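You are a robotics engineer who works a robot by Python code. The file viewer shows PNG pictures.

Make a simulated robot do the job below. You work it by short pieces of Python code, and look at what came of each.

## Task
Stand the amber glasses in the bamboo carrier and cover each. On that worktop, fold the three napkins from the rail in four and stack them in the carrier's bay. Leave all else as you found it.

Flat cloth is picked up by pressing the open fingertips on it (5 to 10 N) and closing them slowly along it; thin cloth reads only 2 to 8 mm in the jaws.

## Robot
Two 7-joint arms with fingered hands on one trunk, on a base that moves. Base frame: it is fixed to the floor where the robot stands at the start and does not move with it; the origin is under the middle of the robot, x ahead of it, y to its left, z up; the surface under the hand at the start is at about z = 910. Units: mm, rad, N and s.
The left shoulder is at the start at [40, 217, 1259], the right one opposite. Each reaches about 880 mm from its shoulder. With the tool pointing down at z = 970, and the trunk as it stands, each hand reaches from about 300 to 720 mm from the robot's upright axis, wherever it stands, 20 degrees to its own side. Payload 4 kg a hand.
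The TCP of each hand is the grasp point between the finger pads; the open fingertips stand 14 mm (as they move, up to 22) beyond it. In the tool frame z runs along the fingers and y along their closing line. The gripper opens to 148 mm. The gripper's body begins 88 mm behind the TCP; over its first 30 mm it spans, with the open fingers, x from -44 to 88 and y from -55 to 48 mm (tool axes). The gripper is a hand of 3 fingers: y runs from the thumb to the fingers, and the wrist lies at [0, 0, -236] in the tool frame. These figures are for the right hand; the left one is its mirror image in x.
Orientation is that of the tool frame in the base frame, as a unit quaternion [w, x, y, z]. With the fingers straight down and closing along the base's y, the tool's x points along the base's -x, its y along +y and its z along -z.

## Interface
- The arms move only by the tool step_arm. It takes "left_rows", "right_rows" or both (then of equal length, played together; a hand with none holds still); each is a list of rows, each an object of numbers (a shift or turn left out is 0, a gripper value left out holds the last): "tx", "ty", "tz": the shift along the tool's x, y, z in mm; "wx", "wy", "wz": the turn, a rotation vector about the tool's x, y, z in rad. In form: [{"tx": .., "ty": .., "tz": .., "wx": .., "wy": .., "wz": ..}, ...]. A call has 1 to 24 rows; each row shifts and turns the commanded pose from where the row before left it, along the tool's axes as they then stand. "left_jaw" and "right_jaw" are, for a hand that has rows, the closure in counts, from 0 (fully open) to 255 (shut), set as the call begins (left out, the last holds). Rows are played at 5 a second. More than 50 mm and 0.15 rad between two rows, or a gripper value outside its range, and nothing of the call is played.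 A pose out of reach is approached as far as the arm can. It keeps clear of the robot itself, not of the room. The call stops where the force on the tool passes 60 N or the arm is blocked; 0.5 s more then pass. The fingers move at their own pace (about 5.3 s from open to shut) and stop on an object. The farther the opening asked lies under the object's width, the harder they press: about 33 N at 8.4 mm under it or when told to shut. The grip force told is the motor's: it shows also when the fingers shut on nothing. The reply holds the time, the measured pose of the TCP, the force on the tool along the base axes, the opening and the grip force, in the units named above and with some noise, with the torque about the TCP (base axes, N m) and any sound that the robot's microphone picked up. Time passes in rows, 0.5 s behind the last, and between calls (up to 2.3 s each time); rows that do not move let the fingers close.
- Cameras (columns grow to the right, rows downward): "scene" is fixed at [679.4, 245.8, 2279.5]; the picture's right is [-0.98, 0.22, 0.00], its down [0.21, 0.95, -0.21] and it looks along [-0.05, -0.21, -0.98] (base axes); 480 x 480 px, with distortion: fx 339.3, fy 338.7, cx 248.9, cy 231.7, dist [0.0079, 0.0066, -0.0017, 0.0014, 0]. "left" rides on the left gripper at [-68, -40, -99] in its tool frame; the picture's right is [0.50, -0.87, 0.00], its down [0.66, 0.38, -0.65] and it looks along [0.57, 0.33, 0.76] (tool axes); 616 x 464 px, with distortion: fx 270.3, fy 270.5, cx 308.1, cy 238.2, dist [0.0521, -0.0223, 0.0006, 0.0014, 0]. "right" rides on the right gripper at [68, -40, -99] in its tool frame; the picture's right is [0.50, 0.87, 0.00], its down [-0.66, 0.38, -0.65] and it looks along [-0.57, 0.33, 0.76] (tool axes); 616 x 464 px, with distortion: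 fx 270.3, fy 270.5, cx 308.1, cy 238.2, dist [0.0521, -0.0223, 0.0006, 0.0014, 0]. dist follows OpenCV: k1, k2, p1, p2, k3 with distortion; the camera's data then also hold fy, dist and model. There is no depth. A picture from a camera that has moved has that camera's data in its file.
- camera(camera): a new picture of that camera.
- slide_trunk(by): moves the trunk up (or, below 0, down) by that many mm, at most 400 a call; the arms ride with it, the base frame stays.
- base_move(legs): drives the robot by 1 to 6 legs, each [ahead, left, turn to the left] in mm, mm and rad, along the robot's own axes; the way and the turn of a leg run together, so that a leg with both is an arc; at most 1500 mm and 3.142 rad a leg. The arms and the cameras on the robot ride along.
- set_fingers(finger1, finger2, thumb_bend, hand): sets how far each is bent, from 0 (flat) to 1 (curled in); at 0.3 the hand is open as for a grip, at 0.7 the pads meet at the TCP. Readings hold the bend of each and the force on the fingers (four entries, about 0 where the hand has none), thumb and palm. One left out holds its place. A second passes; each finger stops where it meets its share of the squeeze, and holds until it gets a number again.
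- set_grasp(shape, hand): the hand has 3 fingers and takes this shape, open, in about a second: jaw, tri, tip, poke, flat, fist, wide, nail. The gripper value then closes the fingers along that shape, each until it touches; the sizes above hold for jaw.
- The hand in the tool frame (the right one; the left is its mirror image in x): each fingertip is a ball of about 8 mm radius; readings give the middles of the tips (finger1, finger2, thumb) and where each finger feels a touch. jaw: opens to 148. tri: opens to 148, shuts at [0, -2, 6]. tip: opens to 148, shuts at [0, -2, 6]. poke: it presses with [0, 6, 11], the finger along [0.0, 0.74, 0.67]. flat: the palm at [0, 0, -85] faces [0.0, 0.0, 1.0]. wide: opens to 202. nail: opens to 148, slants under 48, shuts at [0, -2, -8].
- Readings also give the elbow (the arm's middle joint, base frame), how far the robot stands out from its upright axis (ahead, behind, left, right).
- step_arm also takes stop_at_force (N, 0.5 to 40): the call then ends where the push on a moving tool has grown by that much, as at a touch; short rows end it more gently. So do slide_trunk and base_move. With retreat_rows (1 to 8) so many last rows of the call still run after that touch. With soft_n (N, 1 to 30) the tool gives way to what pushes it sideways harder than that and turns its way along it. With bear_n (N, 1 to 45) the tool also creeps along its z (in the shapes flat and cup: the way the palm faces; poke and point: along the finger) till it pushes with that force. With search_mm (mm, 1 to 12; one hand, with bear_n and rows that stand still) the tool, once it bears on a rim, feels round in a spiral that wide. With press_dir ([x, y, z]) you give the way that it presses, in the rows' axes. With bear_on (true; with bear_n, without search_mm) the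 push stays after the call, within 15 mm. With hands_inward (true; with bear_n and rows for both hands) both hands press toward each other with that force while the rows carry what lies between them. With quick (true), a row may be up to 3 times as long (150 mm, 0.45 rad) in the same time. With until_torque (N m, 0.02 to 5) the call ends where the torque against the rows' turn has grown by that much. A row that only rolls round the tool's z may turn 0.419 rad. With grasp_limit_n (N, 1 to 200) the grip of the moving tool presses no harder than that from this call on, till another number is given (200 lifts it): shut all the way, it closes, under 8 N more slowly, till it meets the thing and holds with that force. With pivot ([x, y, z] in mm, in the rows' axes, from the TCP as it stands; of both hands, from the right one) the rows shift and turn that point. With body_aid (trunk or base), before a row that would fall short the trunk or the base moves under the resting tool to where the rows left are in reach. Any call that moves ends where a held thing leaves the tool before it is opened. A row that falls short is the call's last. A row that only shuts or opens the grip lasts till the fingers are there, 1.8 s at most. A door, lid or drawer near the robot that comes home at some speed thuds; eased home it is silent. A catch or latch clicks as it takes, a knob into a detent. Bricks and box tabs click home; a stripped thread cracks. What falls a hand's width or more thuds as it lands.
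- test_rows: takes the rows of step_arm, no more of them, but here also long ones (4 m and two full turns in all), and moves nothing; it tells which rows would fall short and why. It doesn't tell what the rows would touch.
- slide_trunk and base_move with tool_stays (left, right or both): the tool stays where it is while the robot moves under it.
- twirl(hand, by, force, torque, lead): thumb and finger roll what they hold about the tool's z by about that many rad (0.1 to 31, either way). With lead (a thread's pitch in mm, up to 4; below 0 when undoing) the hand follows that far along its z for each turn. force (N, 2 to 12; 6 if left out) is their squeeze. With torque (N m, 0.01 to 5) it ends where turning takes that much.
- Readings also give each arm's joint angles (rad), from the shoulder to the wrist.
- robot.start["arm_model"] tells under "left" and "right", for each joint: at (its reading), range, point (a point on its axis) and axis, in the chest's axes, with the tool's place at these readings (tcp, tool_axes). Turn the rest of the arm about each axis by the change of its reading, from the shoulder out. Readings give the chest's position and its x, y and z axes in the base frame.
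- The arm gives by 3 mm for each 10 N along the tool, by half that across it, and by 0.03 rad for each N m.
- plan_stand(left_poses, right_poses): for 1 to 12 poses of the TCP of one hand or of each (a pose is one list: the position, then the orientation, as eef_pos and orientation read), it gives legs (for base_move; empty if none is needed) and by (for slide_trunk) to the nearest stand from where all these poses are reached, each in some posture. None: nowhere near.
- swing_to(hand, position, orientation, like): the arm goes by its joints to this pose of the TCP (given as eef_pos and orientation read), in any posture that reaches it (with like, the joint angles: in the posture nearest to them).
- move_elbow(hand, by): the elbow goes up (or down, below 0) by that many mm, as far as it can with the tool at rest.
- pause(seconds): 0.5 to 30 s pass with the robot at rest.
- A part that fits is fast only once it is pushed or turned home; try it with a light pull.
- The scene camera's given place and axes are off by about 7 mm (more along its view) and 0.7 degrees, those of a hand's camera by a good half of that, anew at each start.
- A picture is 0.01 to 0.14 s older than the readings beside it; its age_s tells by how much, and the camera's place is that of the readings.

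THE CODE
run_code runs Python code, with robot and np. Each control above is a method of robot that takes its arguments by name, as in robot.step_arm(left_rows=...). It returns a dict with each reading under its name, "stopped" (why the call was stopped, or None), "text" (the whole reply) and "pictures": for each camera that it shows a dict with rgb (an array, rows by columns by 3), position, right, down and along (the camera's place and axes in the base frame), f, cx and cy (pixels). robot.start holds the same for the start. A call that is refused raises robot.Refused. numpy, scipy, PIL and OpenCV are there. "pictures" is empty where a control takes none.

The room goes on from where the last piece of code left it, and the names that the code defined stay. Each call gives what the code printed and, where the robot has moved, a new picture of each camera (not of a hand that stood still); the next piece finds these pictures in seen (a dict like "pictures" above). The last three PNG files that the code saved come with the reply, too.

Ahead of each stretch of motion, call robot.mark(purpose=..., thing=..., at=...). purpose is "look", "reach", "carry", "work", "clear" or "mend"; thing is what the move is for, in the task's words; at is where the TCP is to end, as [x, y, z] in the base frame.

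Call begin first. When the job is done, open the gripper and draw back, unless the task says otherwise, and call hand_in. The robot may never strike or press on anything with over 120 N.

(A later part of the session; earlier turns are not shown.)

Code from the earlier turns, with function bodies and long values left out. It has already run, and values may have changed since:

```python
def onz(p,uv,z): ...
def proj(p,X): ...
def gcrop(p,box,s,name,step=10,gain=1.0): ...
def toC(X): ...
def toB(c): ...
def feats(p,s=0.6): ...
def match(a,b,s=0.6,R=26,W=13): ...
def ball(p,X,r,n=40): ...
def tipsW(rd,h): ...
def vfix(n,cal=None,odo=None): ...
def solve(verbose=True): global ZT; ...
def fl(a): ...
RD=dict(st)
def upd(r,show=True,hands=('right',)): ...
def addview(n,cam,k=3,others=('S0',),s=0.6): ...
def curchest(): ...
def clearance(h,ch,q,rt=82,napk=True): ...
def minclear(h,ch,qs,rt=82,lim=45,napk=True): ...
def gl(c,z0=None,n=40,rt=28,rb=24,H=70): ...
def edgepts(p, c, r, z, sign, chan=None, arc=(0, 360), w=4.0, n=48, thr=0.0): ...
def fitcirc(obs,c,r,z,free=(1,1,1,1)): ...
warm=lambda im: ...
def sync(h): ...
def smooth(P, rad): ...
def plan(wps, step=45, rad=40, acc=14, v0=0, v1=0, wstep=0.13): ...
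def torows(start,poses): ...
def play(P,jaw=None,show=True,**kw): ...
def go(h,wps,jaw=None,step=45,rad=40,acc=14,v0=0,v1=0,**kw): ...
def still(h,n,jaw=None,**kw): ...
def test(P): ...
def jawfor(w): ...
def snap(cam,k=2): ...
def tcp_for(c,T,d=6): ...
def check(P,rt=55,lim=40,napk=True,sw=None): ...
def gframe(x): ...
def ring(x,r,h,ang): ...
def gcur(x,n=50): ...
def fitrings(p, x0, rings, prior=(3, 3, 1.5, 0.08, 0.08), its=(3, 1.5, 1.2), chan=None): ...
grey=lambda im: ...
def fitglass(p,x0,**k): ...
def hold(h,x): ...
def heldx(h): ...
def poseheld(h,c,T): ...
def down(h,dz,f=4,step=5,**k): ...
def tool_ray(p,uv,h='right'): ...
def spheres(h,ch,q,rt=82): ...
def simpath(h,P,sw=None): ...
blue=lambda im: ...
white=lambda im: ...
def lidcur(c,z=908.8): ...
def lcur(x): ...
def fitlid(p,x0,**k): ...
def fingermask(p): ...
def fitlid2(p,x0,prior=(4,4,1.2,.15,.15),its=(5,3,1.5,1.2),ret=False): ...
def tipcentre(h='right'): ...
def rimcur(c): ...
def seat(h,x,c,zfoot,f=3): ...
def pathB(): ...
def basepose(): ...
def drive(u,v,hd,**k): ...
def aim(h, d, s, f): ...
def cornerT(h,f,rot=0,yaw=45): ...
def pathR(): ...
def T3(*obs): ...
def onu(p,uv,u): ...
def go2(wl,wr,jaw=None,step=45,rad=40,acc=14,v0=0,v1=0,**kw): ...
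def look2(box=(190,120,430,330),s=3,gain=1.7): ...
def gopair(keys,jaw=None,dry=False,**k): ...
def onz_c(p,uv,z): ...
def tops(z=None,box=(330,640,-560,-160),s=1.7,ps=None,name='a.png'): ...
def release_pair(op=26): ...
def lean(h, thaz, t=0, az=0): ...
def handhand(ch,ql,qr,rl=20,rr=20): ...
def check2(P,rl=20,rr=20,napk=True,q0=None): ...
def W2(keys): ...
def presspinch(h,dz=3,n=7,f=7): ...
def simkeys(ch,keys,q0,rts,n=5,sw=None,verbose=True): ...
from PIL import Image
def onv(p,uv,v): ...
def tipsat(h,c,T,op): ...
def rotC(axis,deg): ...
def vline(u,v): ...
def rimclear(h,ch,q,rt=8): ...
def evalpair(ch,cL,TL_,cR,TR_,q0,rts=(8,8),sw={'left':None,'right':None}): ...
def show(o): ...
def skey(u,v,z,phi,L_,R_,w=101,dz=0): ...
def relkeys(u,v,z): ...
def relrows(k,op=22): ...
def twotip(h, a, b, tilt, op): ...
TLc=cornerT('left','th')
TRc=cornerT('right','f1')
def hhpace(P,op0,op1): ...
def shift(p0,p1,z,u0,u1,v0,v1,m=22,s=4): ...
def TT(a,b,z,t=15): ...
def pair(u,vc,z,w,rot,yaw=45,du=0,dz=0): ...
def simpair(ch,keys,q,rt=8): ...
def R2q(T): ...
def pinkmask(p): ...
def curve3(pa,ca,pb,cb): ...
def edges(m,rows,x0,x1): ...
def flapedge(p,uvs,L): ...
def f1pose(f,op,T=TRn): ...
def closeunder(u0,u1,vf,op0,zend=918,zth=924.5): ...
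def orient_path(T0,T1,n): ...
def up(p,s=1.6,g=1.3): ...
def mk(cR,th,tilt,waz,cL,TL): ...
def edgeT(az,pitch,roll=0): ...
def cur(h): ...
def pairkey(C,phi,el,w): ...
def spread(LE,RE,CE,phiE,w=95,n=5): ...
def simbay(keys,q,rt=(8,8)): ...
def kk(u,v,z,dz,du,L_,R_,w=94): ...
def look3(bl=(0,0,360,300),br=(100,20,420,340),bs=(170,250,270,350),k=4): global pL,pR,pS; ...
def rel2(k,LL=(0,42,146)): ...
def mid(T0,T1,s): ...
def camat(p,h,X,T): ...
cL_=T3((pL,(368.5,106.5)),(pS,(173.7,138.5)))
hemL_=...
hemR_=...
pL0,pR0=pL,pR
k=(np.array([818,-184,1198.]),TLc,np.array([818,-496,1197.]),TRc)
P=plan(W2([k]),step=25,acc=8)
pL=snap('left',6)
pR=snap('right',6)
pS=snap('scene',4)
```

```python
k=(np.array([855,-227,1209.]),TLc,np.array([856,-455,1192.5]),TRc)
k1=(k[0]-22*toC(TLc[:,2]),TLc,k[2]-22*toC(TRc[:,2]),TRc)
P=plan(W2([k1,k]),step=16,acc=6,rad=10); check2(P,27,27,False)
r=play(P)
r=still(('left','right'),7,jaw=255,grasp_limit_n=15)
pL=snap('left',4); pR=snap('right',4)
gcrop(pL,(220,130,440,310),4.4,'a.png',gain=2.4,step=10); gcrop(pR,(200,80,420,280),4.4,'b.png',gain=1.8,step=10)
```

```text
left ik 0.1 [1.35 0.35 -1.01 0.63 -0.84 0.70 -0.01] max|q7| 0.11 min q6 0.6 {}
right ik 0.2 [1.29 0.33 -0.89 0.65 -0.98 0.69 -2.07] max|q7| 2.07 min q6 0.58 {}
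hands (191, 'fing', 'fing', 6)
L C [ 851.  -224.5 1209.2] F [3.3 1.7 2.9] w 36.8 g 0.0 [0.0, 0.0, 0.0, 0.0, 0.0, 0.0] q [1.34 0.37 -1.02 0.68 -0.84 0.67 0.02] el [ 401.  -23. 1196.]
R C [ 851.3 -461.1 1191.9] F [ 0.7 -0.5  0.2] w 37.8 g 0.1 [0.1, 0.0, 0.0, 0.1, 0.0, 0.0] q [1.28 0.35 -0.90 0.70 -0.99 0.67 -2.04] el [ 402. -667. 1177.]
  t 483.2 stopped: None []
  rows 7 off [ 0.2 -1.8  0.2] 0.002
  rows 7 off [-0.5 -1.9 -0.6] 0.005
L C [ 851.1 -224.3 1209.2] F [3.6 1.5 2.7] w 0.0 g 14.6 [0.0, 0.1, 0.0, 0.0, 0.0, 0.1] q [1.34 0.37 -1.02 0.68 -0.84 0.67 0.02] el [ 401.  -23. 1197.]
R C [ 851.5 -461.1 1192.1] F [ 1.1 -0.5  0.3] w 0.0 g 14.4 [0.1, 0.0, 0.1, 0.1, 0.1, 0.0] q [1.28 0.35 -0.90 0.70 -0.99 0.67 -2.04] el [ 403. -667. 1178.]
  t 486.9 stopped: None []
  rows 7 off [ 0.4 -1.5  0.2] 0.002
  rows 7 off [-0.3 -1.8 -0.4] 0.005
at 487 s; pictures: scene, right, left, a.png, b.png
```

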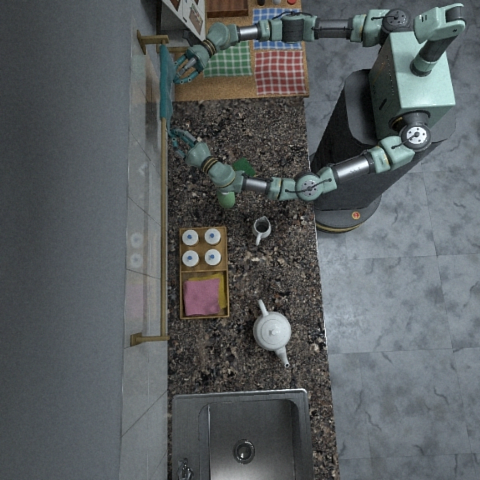

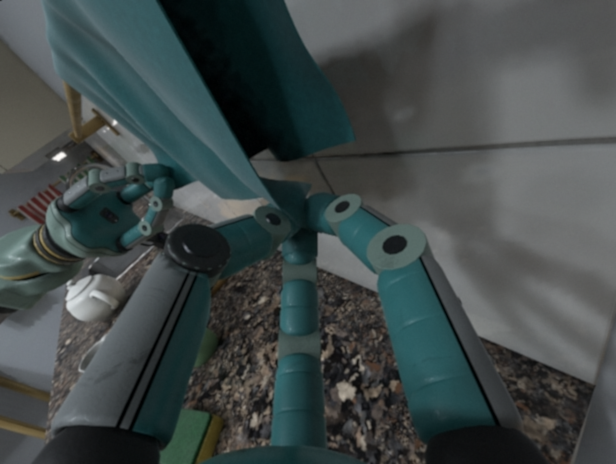

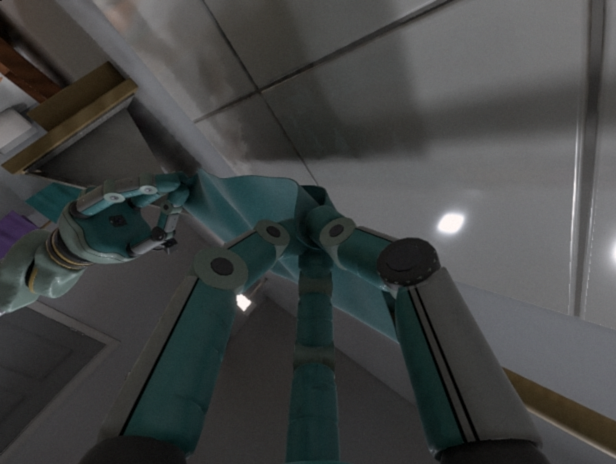

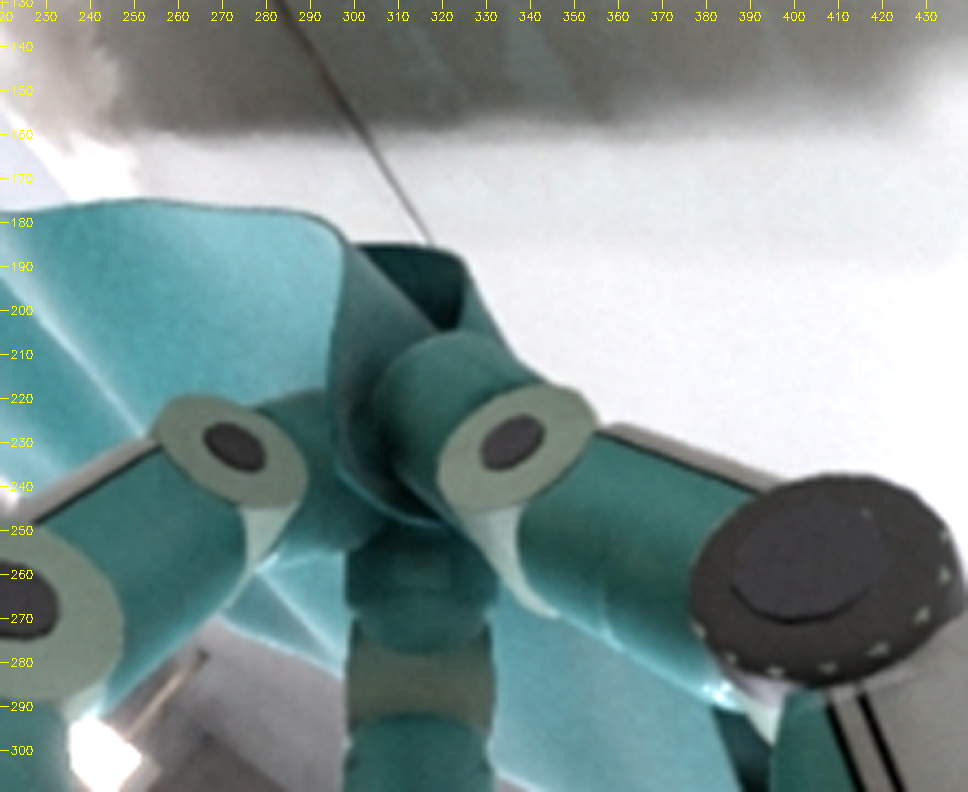

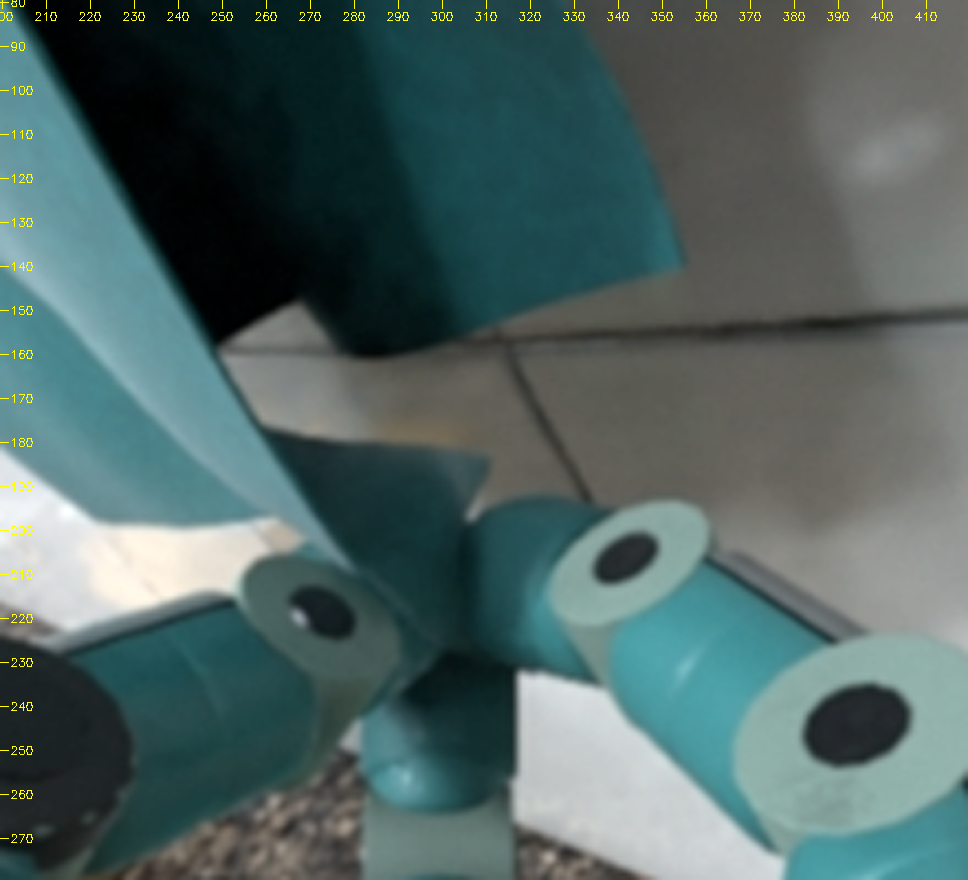

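```python
vc=-341
keys=[(800,vc,1217,229,20,45,0,12),(750,vc,1253,231,40,45,0,7),(680,vc-2,1324,235,70,45,0,2),(595,vc-8,1365,237,90,45),(540,vc-14,1362,237,95,45)]
P=gopair(keys,dry=True,step=30,acc=7); print(len(P['left'])); check2(P,8,8,False); print(test(P)[:30])
robot.mark(purpose='carry',thing='teal napkin',at=[float(x) for x in P['left'][-1][0]])
r=play(P)
pL=snap('left',3); pR=snap('right',3); pS=snap('scene',3)
Image.fromarray(up(pL,1.6,1.7)).save('a.png'); Image.fromarray(up(pR,1.6,1.4)).save('b.png')
```

```text
19
left ik 0.2 [2.26 0.59 -1.96 1.19 -0.88 1.72 1.66] max|q7| 1.66 min q6 0.53 {}
right ik 0.2 [2.19 0.65 -1.79 1.20 -1.05 1.79 -0.39] max|q7| 2.0 min q6 0.53 {}
hands (205, 'fing', 'fing', 0)
every row is in reach
left fin
L C [ 540.6 -234.5 1366.3] F [ 1.9 -1.   2. ] w 0.0 g 14.9 [0.1, 0.0, 0.0, 0.0, 0.0, 0.0] q [2.26 0.59 -1.93 1.20 -0.91 1.72 1.68] el [ 308.   50. 1453.]
R C [ 540.3 -479.2 1365.4] F [ 0.8 -0.8 -0.4] w 0.0 g 14.7 [0.0, 0.0, 0.0, 0.0, 0.0, 0.1] q [2.19 0.66 -1.78 1.21 -1.05 1.79 -0.38] el [ 315. -764. 1433.]
  t 492.0 stopped: None []
  rows 19 off [ 0.2 -2.2  0.1] 0.005
  rows 19 off [-0.  -1.5 -0.8] 0.004
at 493 s; pictures: scene, right, left, a.png, b.png
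```

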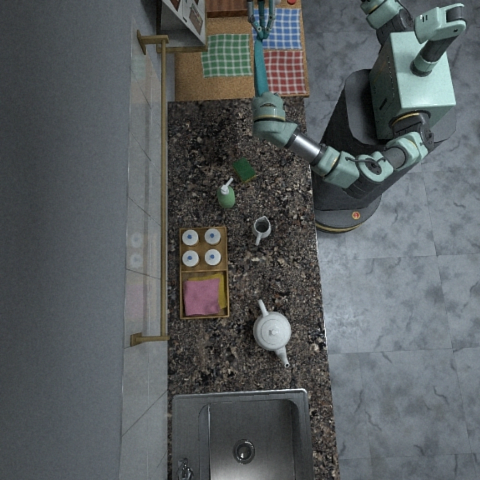

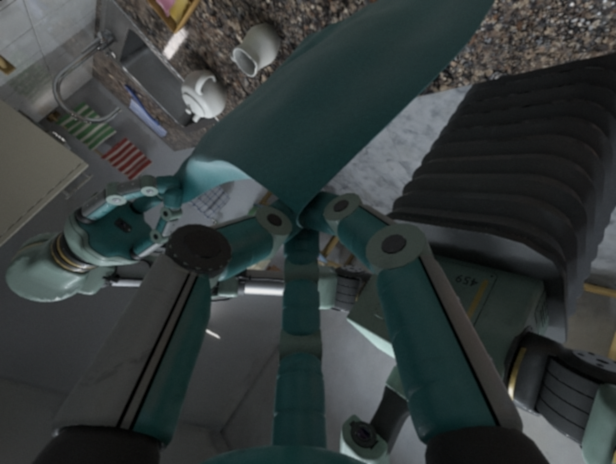

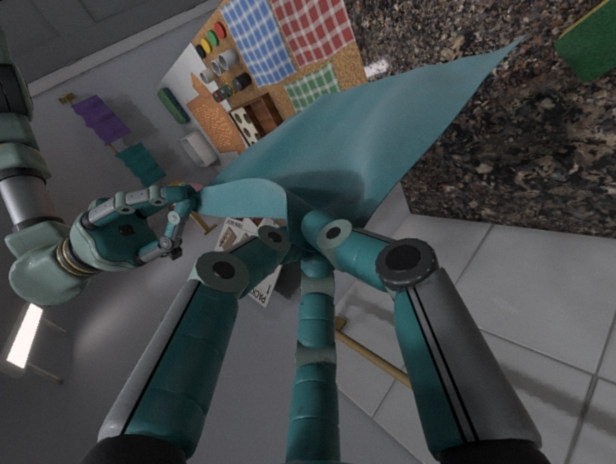

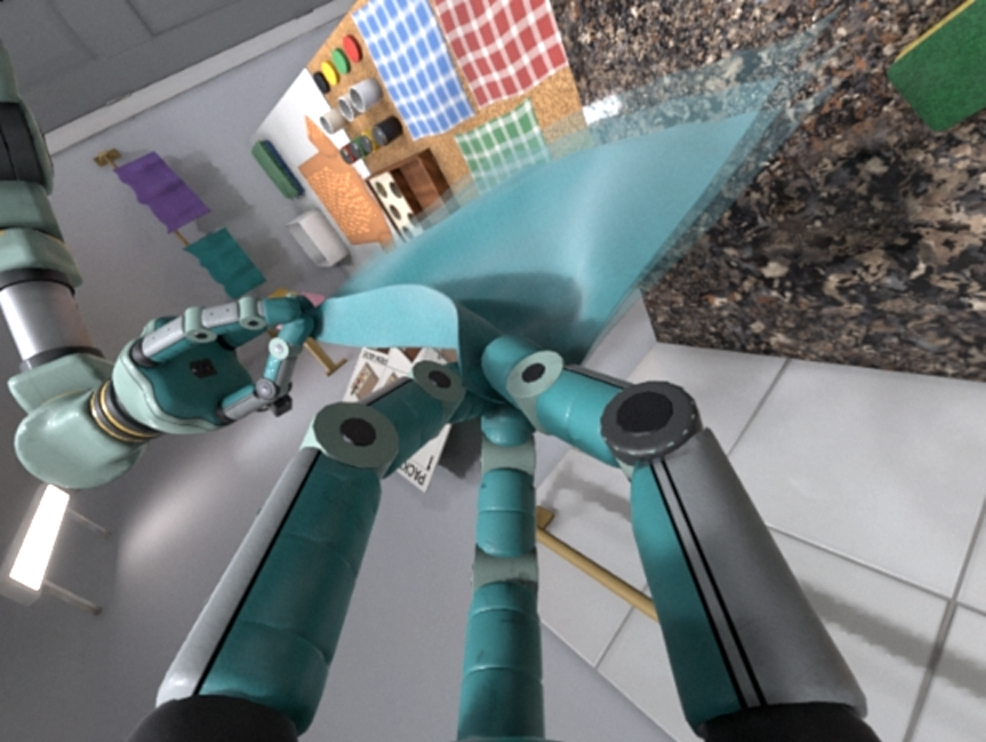

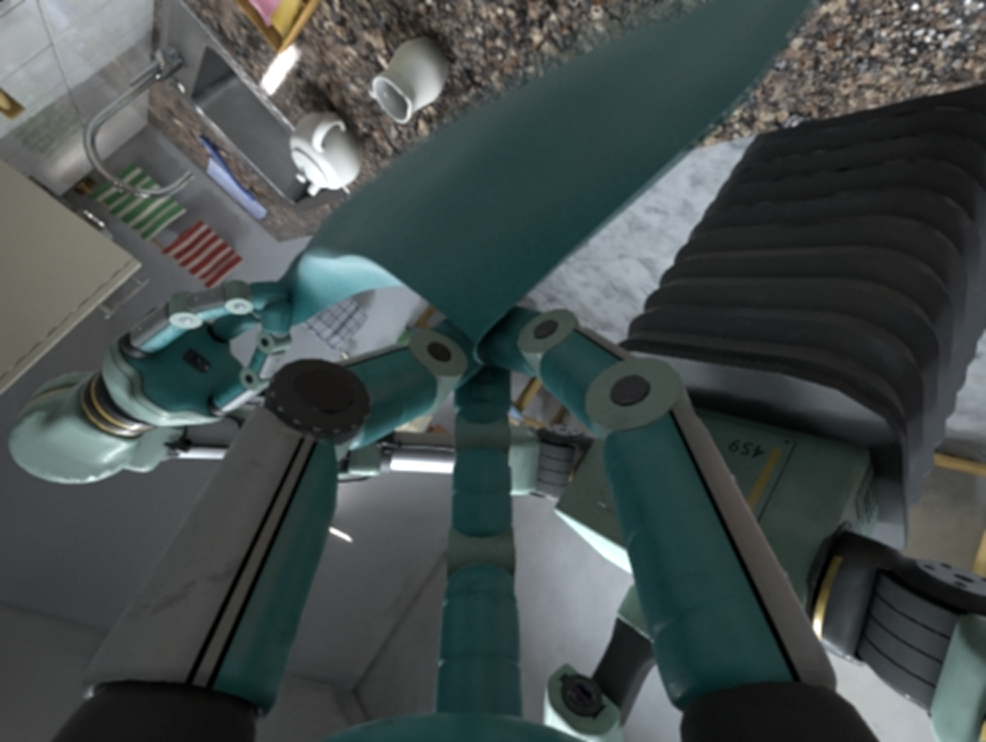

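```python
VC=-432
robot.mark(purpose='carry',thing='teal napkin',at=[float(x) for x in toB(pair(385,VC,1225,241,95,43)[0][0])])
r=drive(-10,-428,0)
P=gopair([(450,VC,1312,239,95,44),(385,VC,1222,241,95,43)],dry=True,step=22,acc=4); print(len(P['left'])); check2(P,8,8,False)
r=play(P)
pL=snap('left',1); pR=snap('right',1); pS=snap('scene',1)
pL=snap('left',3); pR=snap('right',3); pS=snap('scene',3)
Image.fromarray(up(pL,1.6,1.7)).save('a.png'); Image.fromarray(up(pR,1.6,1.4)).save('b.png'); gcrop(pS,(250,20,350,180),5.5,'c.png',gain=1.5)
print(toC(pL['position']),toC(pR['position']))
```

```text
L C [ 514.6 -315.9 1364.7] F [ 2.3 -1.2  1.5] w 0.0 g 14.9 [0.1, 0.1, 0.1, 0.0, 0.0, 0.0] q [2.25 0.59 -1.93 1.20 -0.91 1.72 1.68] el [ 283.  -33. 1453.]
R C [ 512.1 -561.  1365. ] F [-0.1 -0.7 -0.5] w 0.0 g 15.0 [0.1, 0.0, 0.0, 0.0, 0.0, 0.1] q [2.19 0.65 -1.78 1.21 -1.05 1.79 -0.38] el [ 284. -846. 1433.]
  t 495.2 stopped: None []
base [ -11.6 -427.7    0. ]
14
left ik 0.1 [2.25 0.95 -2.00 2.03 -0.94 1.15 2.10] max|q7| 2.1 min q6 1.15 {}
right ik 0.1 [2.10 1.00 -1.80 2.02 -1.07 1.25 0.05] max|q7| 0.39 min q6 1.25 {}
hands (213, 'fing', 'fing', 0)
L C [ 384.  -309.8 1226.6] F [ 2.2 -1.1  2.2] w 0.0 g 15.0 [0.0, 0.0, 0.0, 0.0, 0.1, 0.1] q [2.24 0.96 -1.97 2.04 -0.96 1.16 2.12] el [ 219.   70. 1394.]
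R C [ 383.4 -558.7 1226.2] F [ 1.  -0.4 -0.4] w 0.0 g 14.8 [0.0, 0.0, 0.0, 0.0, 0.1, 0.0] q [2.10 1.00 -1.80 2.03 -1.07 1.25 0.06] el [ 224. -939. 1367.]
  t 498.9 stopped: None []
  rows 14 off [-1.4 -2.4  0.2] 0.004
  rows 14 off [-2.  -2.1 -0.2] 0.005
[ 314.9 -211.9 1274.3] [ 454.4 -656.1 1262. ]
at 499 s; pictures: scene, right, left, a.png, b.png, c.png
```

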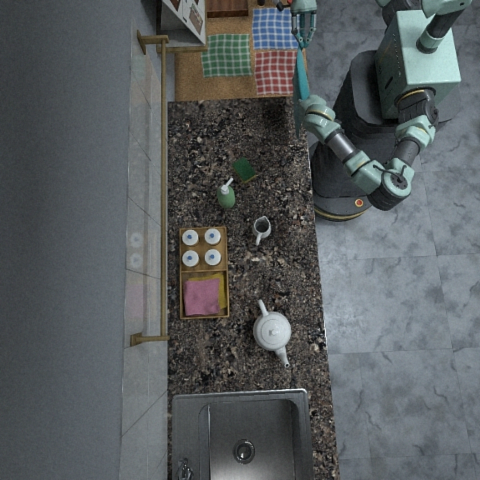

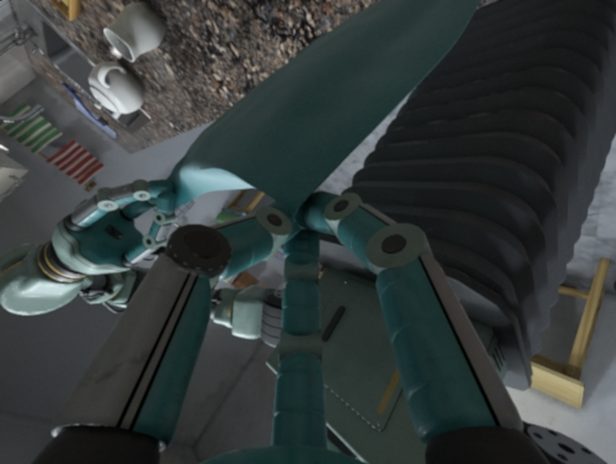

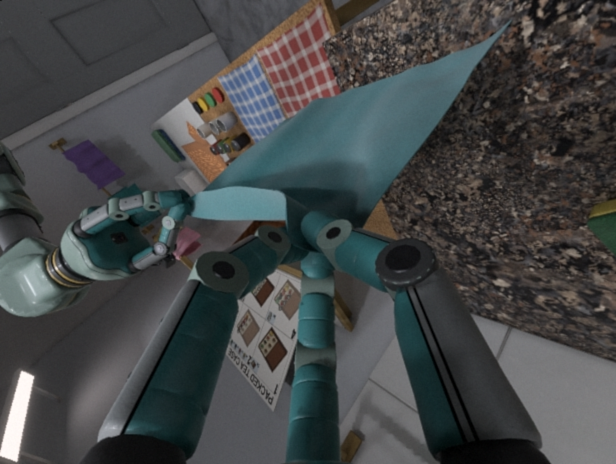

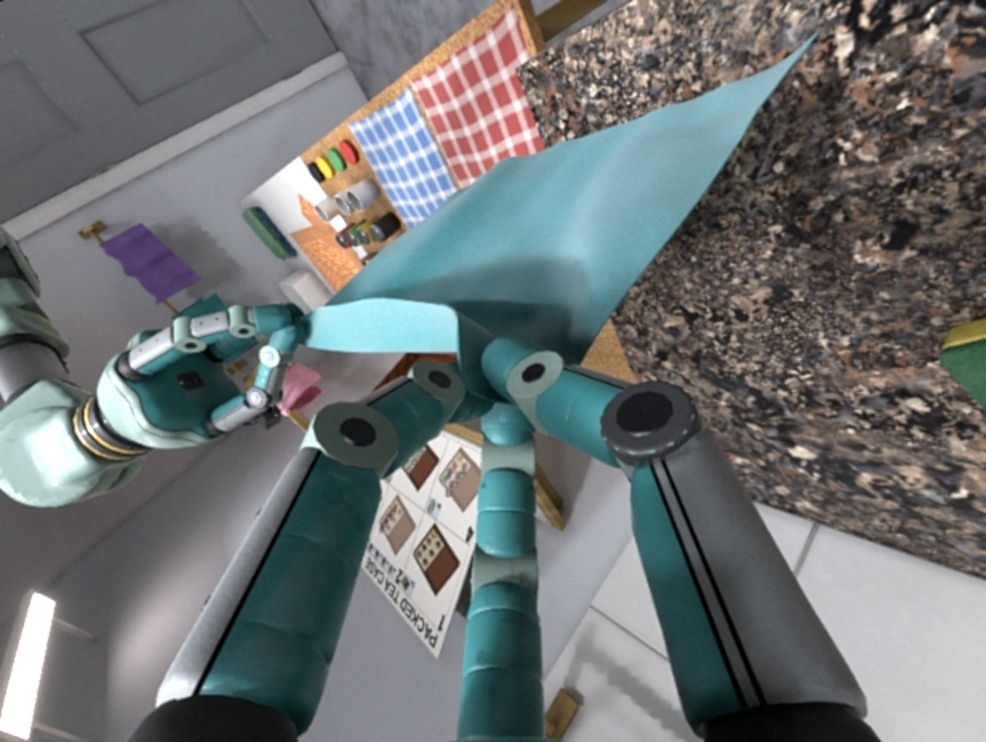

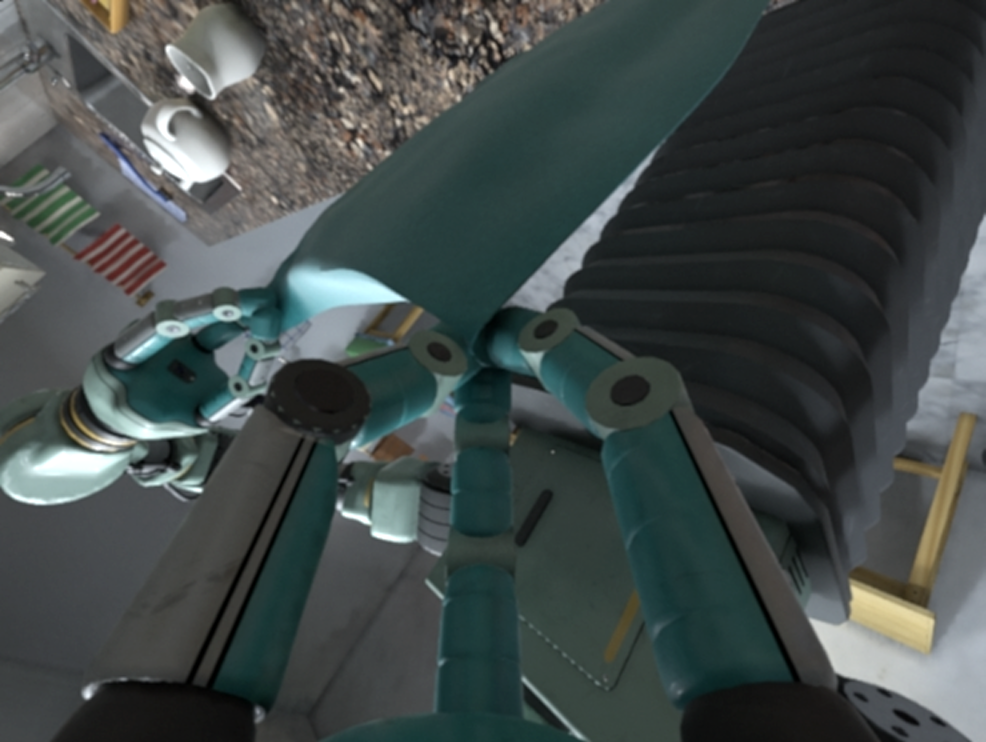

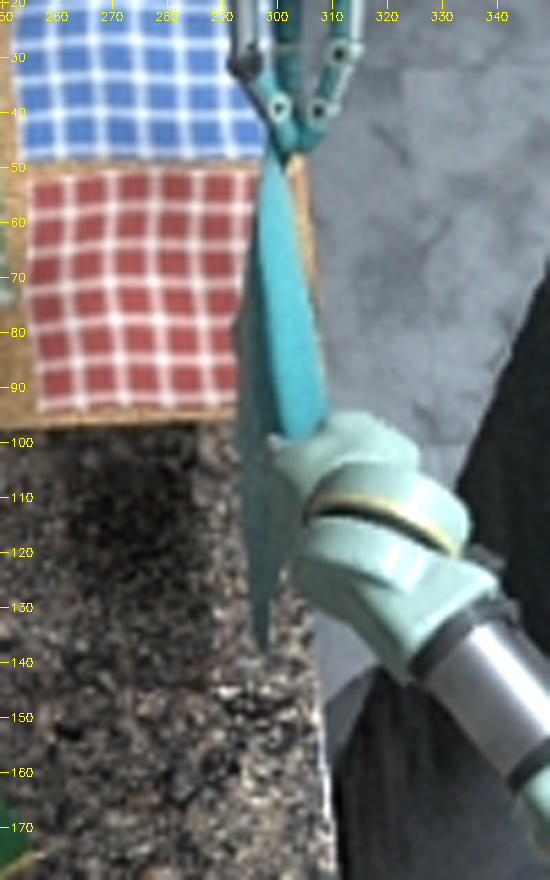

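```python
a=T3((pL,(512,20.5)),(pS,(297,138)))
tl=toC(tipsW(RD,'left')).mean(0); tr=toC(tipsW(RD,'right')).mean(0); print(tl,tr)
for z in(950,957,965): print(z,toC(onz(pL,(512,20.5),z)),[toC(onz(pL,uv,z)).round() for uv in[(470,47),(420,65),(370,83),(338,96),(316,99)]])
gcrop(pL,(200,0,530,200),3,'a.png',gain=1.8,step=20)
```

```text
[ 384.5 -312.3  965. ] [5.3 5.3]
[ 388.2 -315.3 1222.5] [ 382.7 -553.8 1219.8]
950 [ 385.  -311.9  950. ] [array([ 394., -346.,  950.]), array([ 395., -396.,  950.]), array([ 395., -465.,  950.]), array([ 398., -525.,  950.]), array([ 392., -570.,  950.])]
957 [ 383.5 -309.7  957. ] [array([ 392., -343.,  957.]), array([ 393., -392.,  957.]), array([ 394., -460.,  957.]), array([ 396., -518.,  957.]), array([ 390., -562.,  957.])]
965 [ 381.8 -307.3  965. ] [array([ 390., -340.,  965.]), array([ 391., -388.,  965.]), array([ 392., -453.,  965.]), array([ 394., -510.,  965.]), array([ 388., -554.,  965.])]
at 499 s; pictures: a.png
```

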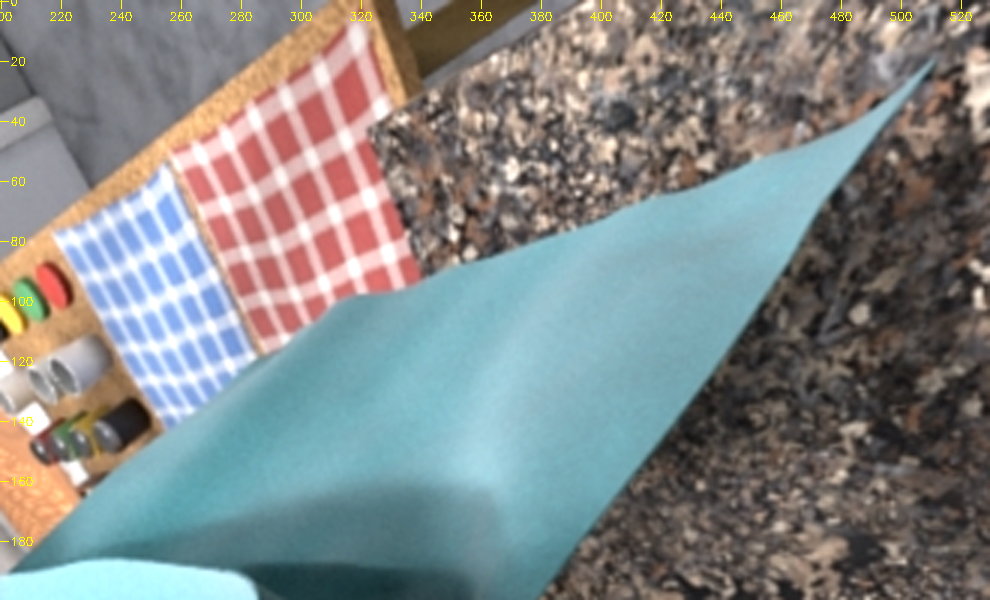

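```python
gcrop(pR,(280,0,500,220),4.4,'b.png',gain=2.2,step=20)
eR=[(312,197),(340,168),(370,135),(400,104),(425,78),(450,49),(467,26),(480,3)]
eL=[(195,196),(205,189),(225,171),(250,149),(275,126),(290,117),(303,106),(316,99)]
curve3(pR,eR,pL,eL)
for v in(-565,-575,-585): print(v,proj(pR,toB([391,v,953])).round(),proj(pL,toB([391,v,953])).round(),proj(pR,toB([391,v,1050])).round())
```

```text
(312, 197) [195. 196.] [ 383.1 -550.4 1205.9] 7.8
(340, 168) [195. 196.] [ 394.1 -571.1 1197.3] 0.6
(370, 135) [204. 190.] [ 397.1 -579.2 1181.6] 0.0
(400, 104) [213. 182.] [ 397.2 -584.1 1163.9] 0.0
(425, 78) [220. 175.] [ 397.1 -587.9 1148.4] 0.0
(450, 49) [230. 167.] [ 396.5 -590.  1128.6] 0.0
(467, 26) [240. 158.] [ 395.3 -589.5 1109.2] 0.0
(480, 3) [254. 145.] [ 392.5 -584.8 1081.1] 0.0
-565 [516. -80.] [317.  99.] [463.  -8.]
-575 [532. -88.] [313. 100.] [482. -16.]
-585 [549. -96.] [309. 101.] [502. -26.]
at 499 s; pictures: b.png
```

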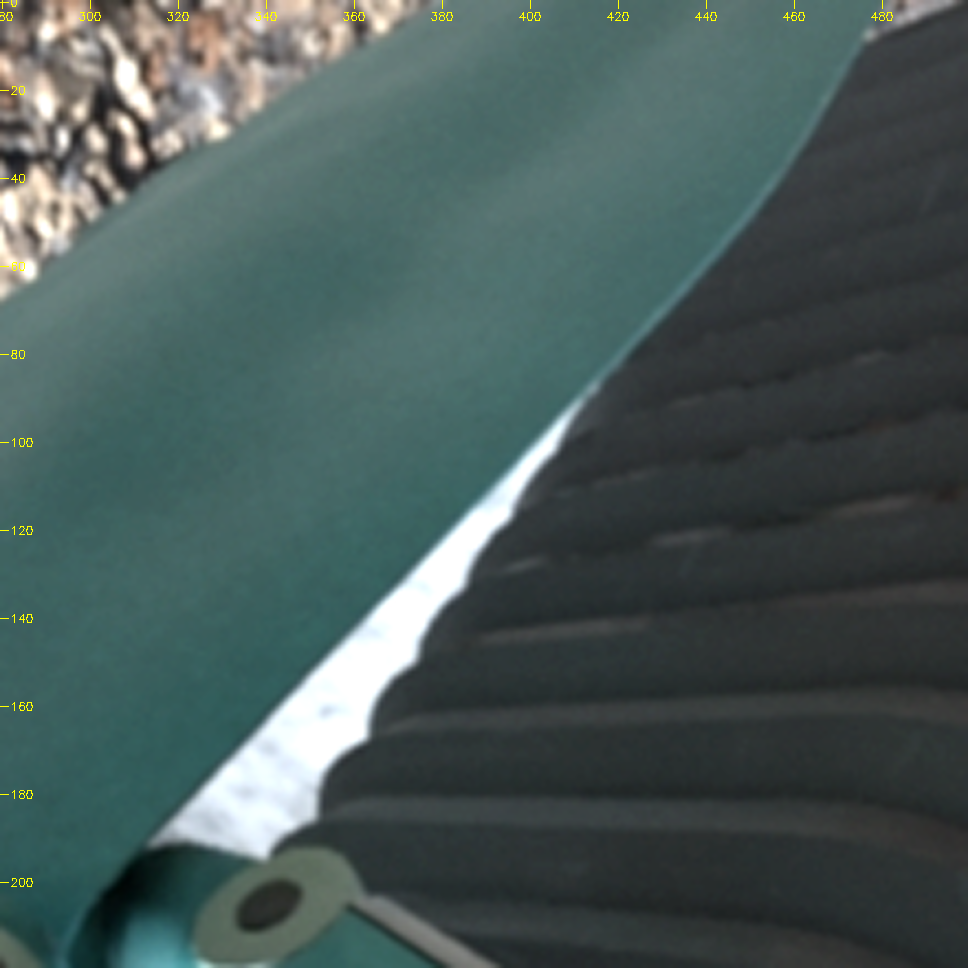

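```python
VC=-422
keys=[(371,VC,1192,241,95,42,-10),(372,VC,1176,241,95,42,-10),(440,VC+3,1117,241,95,40,-10),(517,VC+5,1049,242,92,40,-10)]
P=gopair(keys,dry=True,step=20,acc=5,rad=10); print(len(P['left'])); check2(P,8,8,False)
robot.mark(purpose='work',thing='teal napkin',at=[float(x) for x in P['left'][-1][0]])
r=play(P)
pL=snap('left',3); pR=snap('right',3); pS=snap('scene',3)
tops(910,(320,640,-640,-240),1.5,name='c.png')
```

```text
16
left ik 0.1 [1.81 0.77 -2.04 1.61 -1.01 1.03 1.74] max|q7| 2.14 min q6 1.03 {}
right ik 0.1 [1.71 0.73 -1.89 1.57 -1.14 1.08 -0.27] max|q7| 0.27 min q6 1.08 {}
hands (217, 'fing', 'fing', 0)
L C [ 511.3 -294.6 1054.5] F [ 1.8 -1.7  2.1] w 0.0 g 15.4 [0.0, 0.1, 0.0, 0.1, 0.0, 0.0] q [1.82 0.78 -2.04 1.64 -1.02 1.02 1.76] el [ 302.   24. 1316.]
R C [ 520.4 -543.2 1053.4] F [ 0.7 -0.1 -0.2] w 0.0 g 15.4 [0.0, 0.1, 0.0, 0.1, 0.1, 0.0] q [1.72 0.75 -1.88 1.61 -1.15 1.07 -0.24] el [ 313. -876. 1292.]
  t 502.7 stopped: None []
  rows 16 off [-0.9 -2.4  0.9] 0.006
  rows 16 off [-1.7 -1.4 -0.2] 0.007
at 503 s; pictures: scene, right, left, c.png
```

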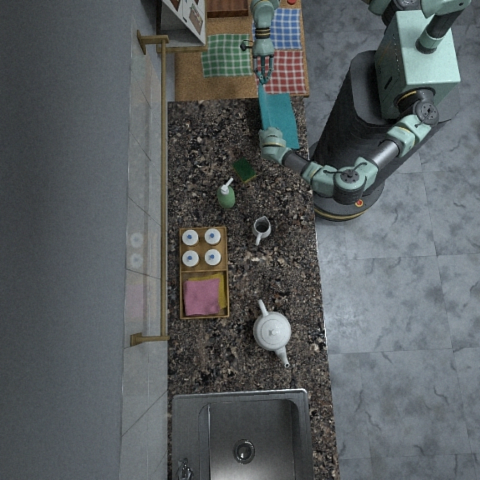

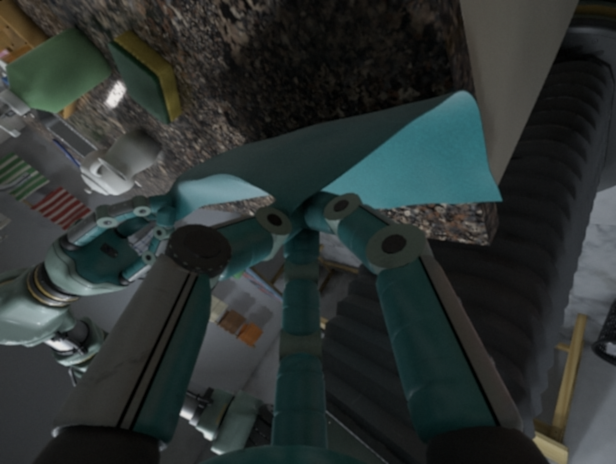

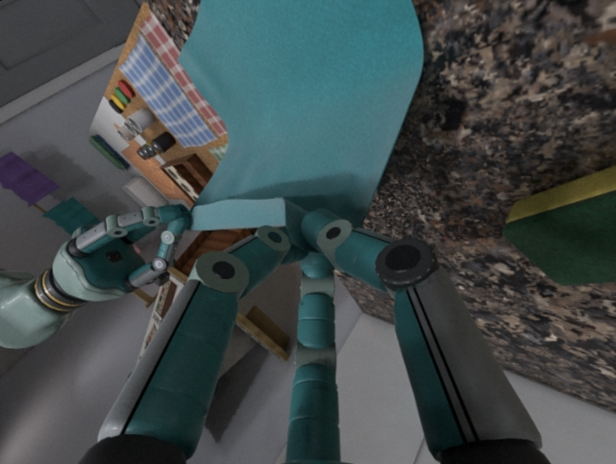

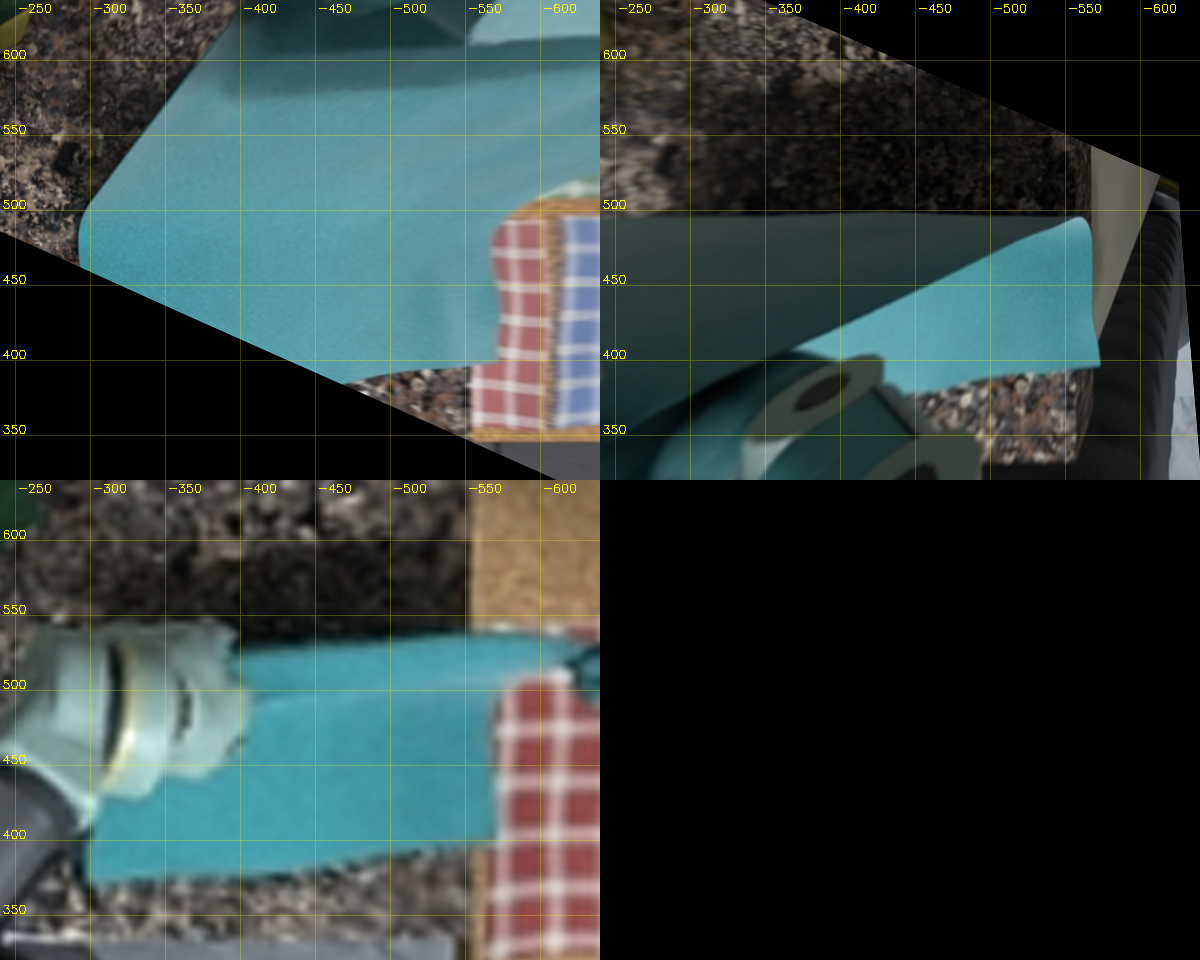

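```python
keys=[(519,-420,1040,242,92,40,-24,8),(477,-425,1019,242,92,40,-26,3),(423,-432,968,242,91,39,-26),(405,-436,939,244,90,38,-26)]
P=gopair(keys,dry=True,step=18,acc=5,rad=20); print(len(P['left'])); check2(P,8,8,False)
robot.mark(purpose='work',thing='teal napkin',at=[float(x) for x in P['left'][-1][0]])
r=play(P)
pL=snap('left',3); pR=snap('right',3); pS=snap('scene',3)
tops(912,(320,640,-640,-240),1.5,name='c.png')
Image.fromarray(up(pL,1.6,1.7)).save('a.png'); Image.fromarray(up(pR,1.6,1.5)).save('b.png')
```

```text
13
left ik 0.1 [1.76 0.83 -2.32 2.08 -1.36 0.46 2.29] max|q7| 2.29 min q6 0.46 {}
right ik 0.2 [1.59 0.90 -2.05 1.97 -1.40 0.69 0.04] max|q7| 0.29 min q6 0.69 {}
hands (218, 'fing', 'fing', 0)
L C [ 391.2 -312.2  944.4] F [ 2.  -2.1  1.8] w 0.0 g 15.0 [0.0, 0.1, 0.0, 0.1, 0.0, 0.0] q [1.70 0.87 -2.22 2.09 -1.47 0.53 2.34] el [ 284.   50. 1276.]
R C [ 416.5 -562.8  943.7] F [ 0.6  0.5 -0.3] w 0.0 g 15.2 [0.0, 0.0, 0.0, 0.0, 0.0, 0.0] q [1.59 0.91 -2.06 1.98 -1.42 0.68 0.07] el [ 274. -920. 1253.]
  t 506.5 stopped: None []
  rows 13 off [-0.8 -1.9  0.7] 0.003
  rows 13 off [-1.5 -1.1 -0. ] 0.005
at 506 s; pictures: scene, right, left, c.png, a.png, b.png
```

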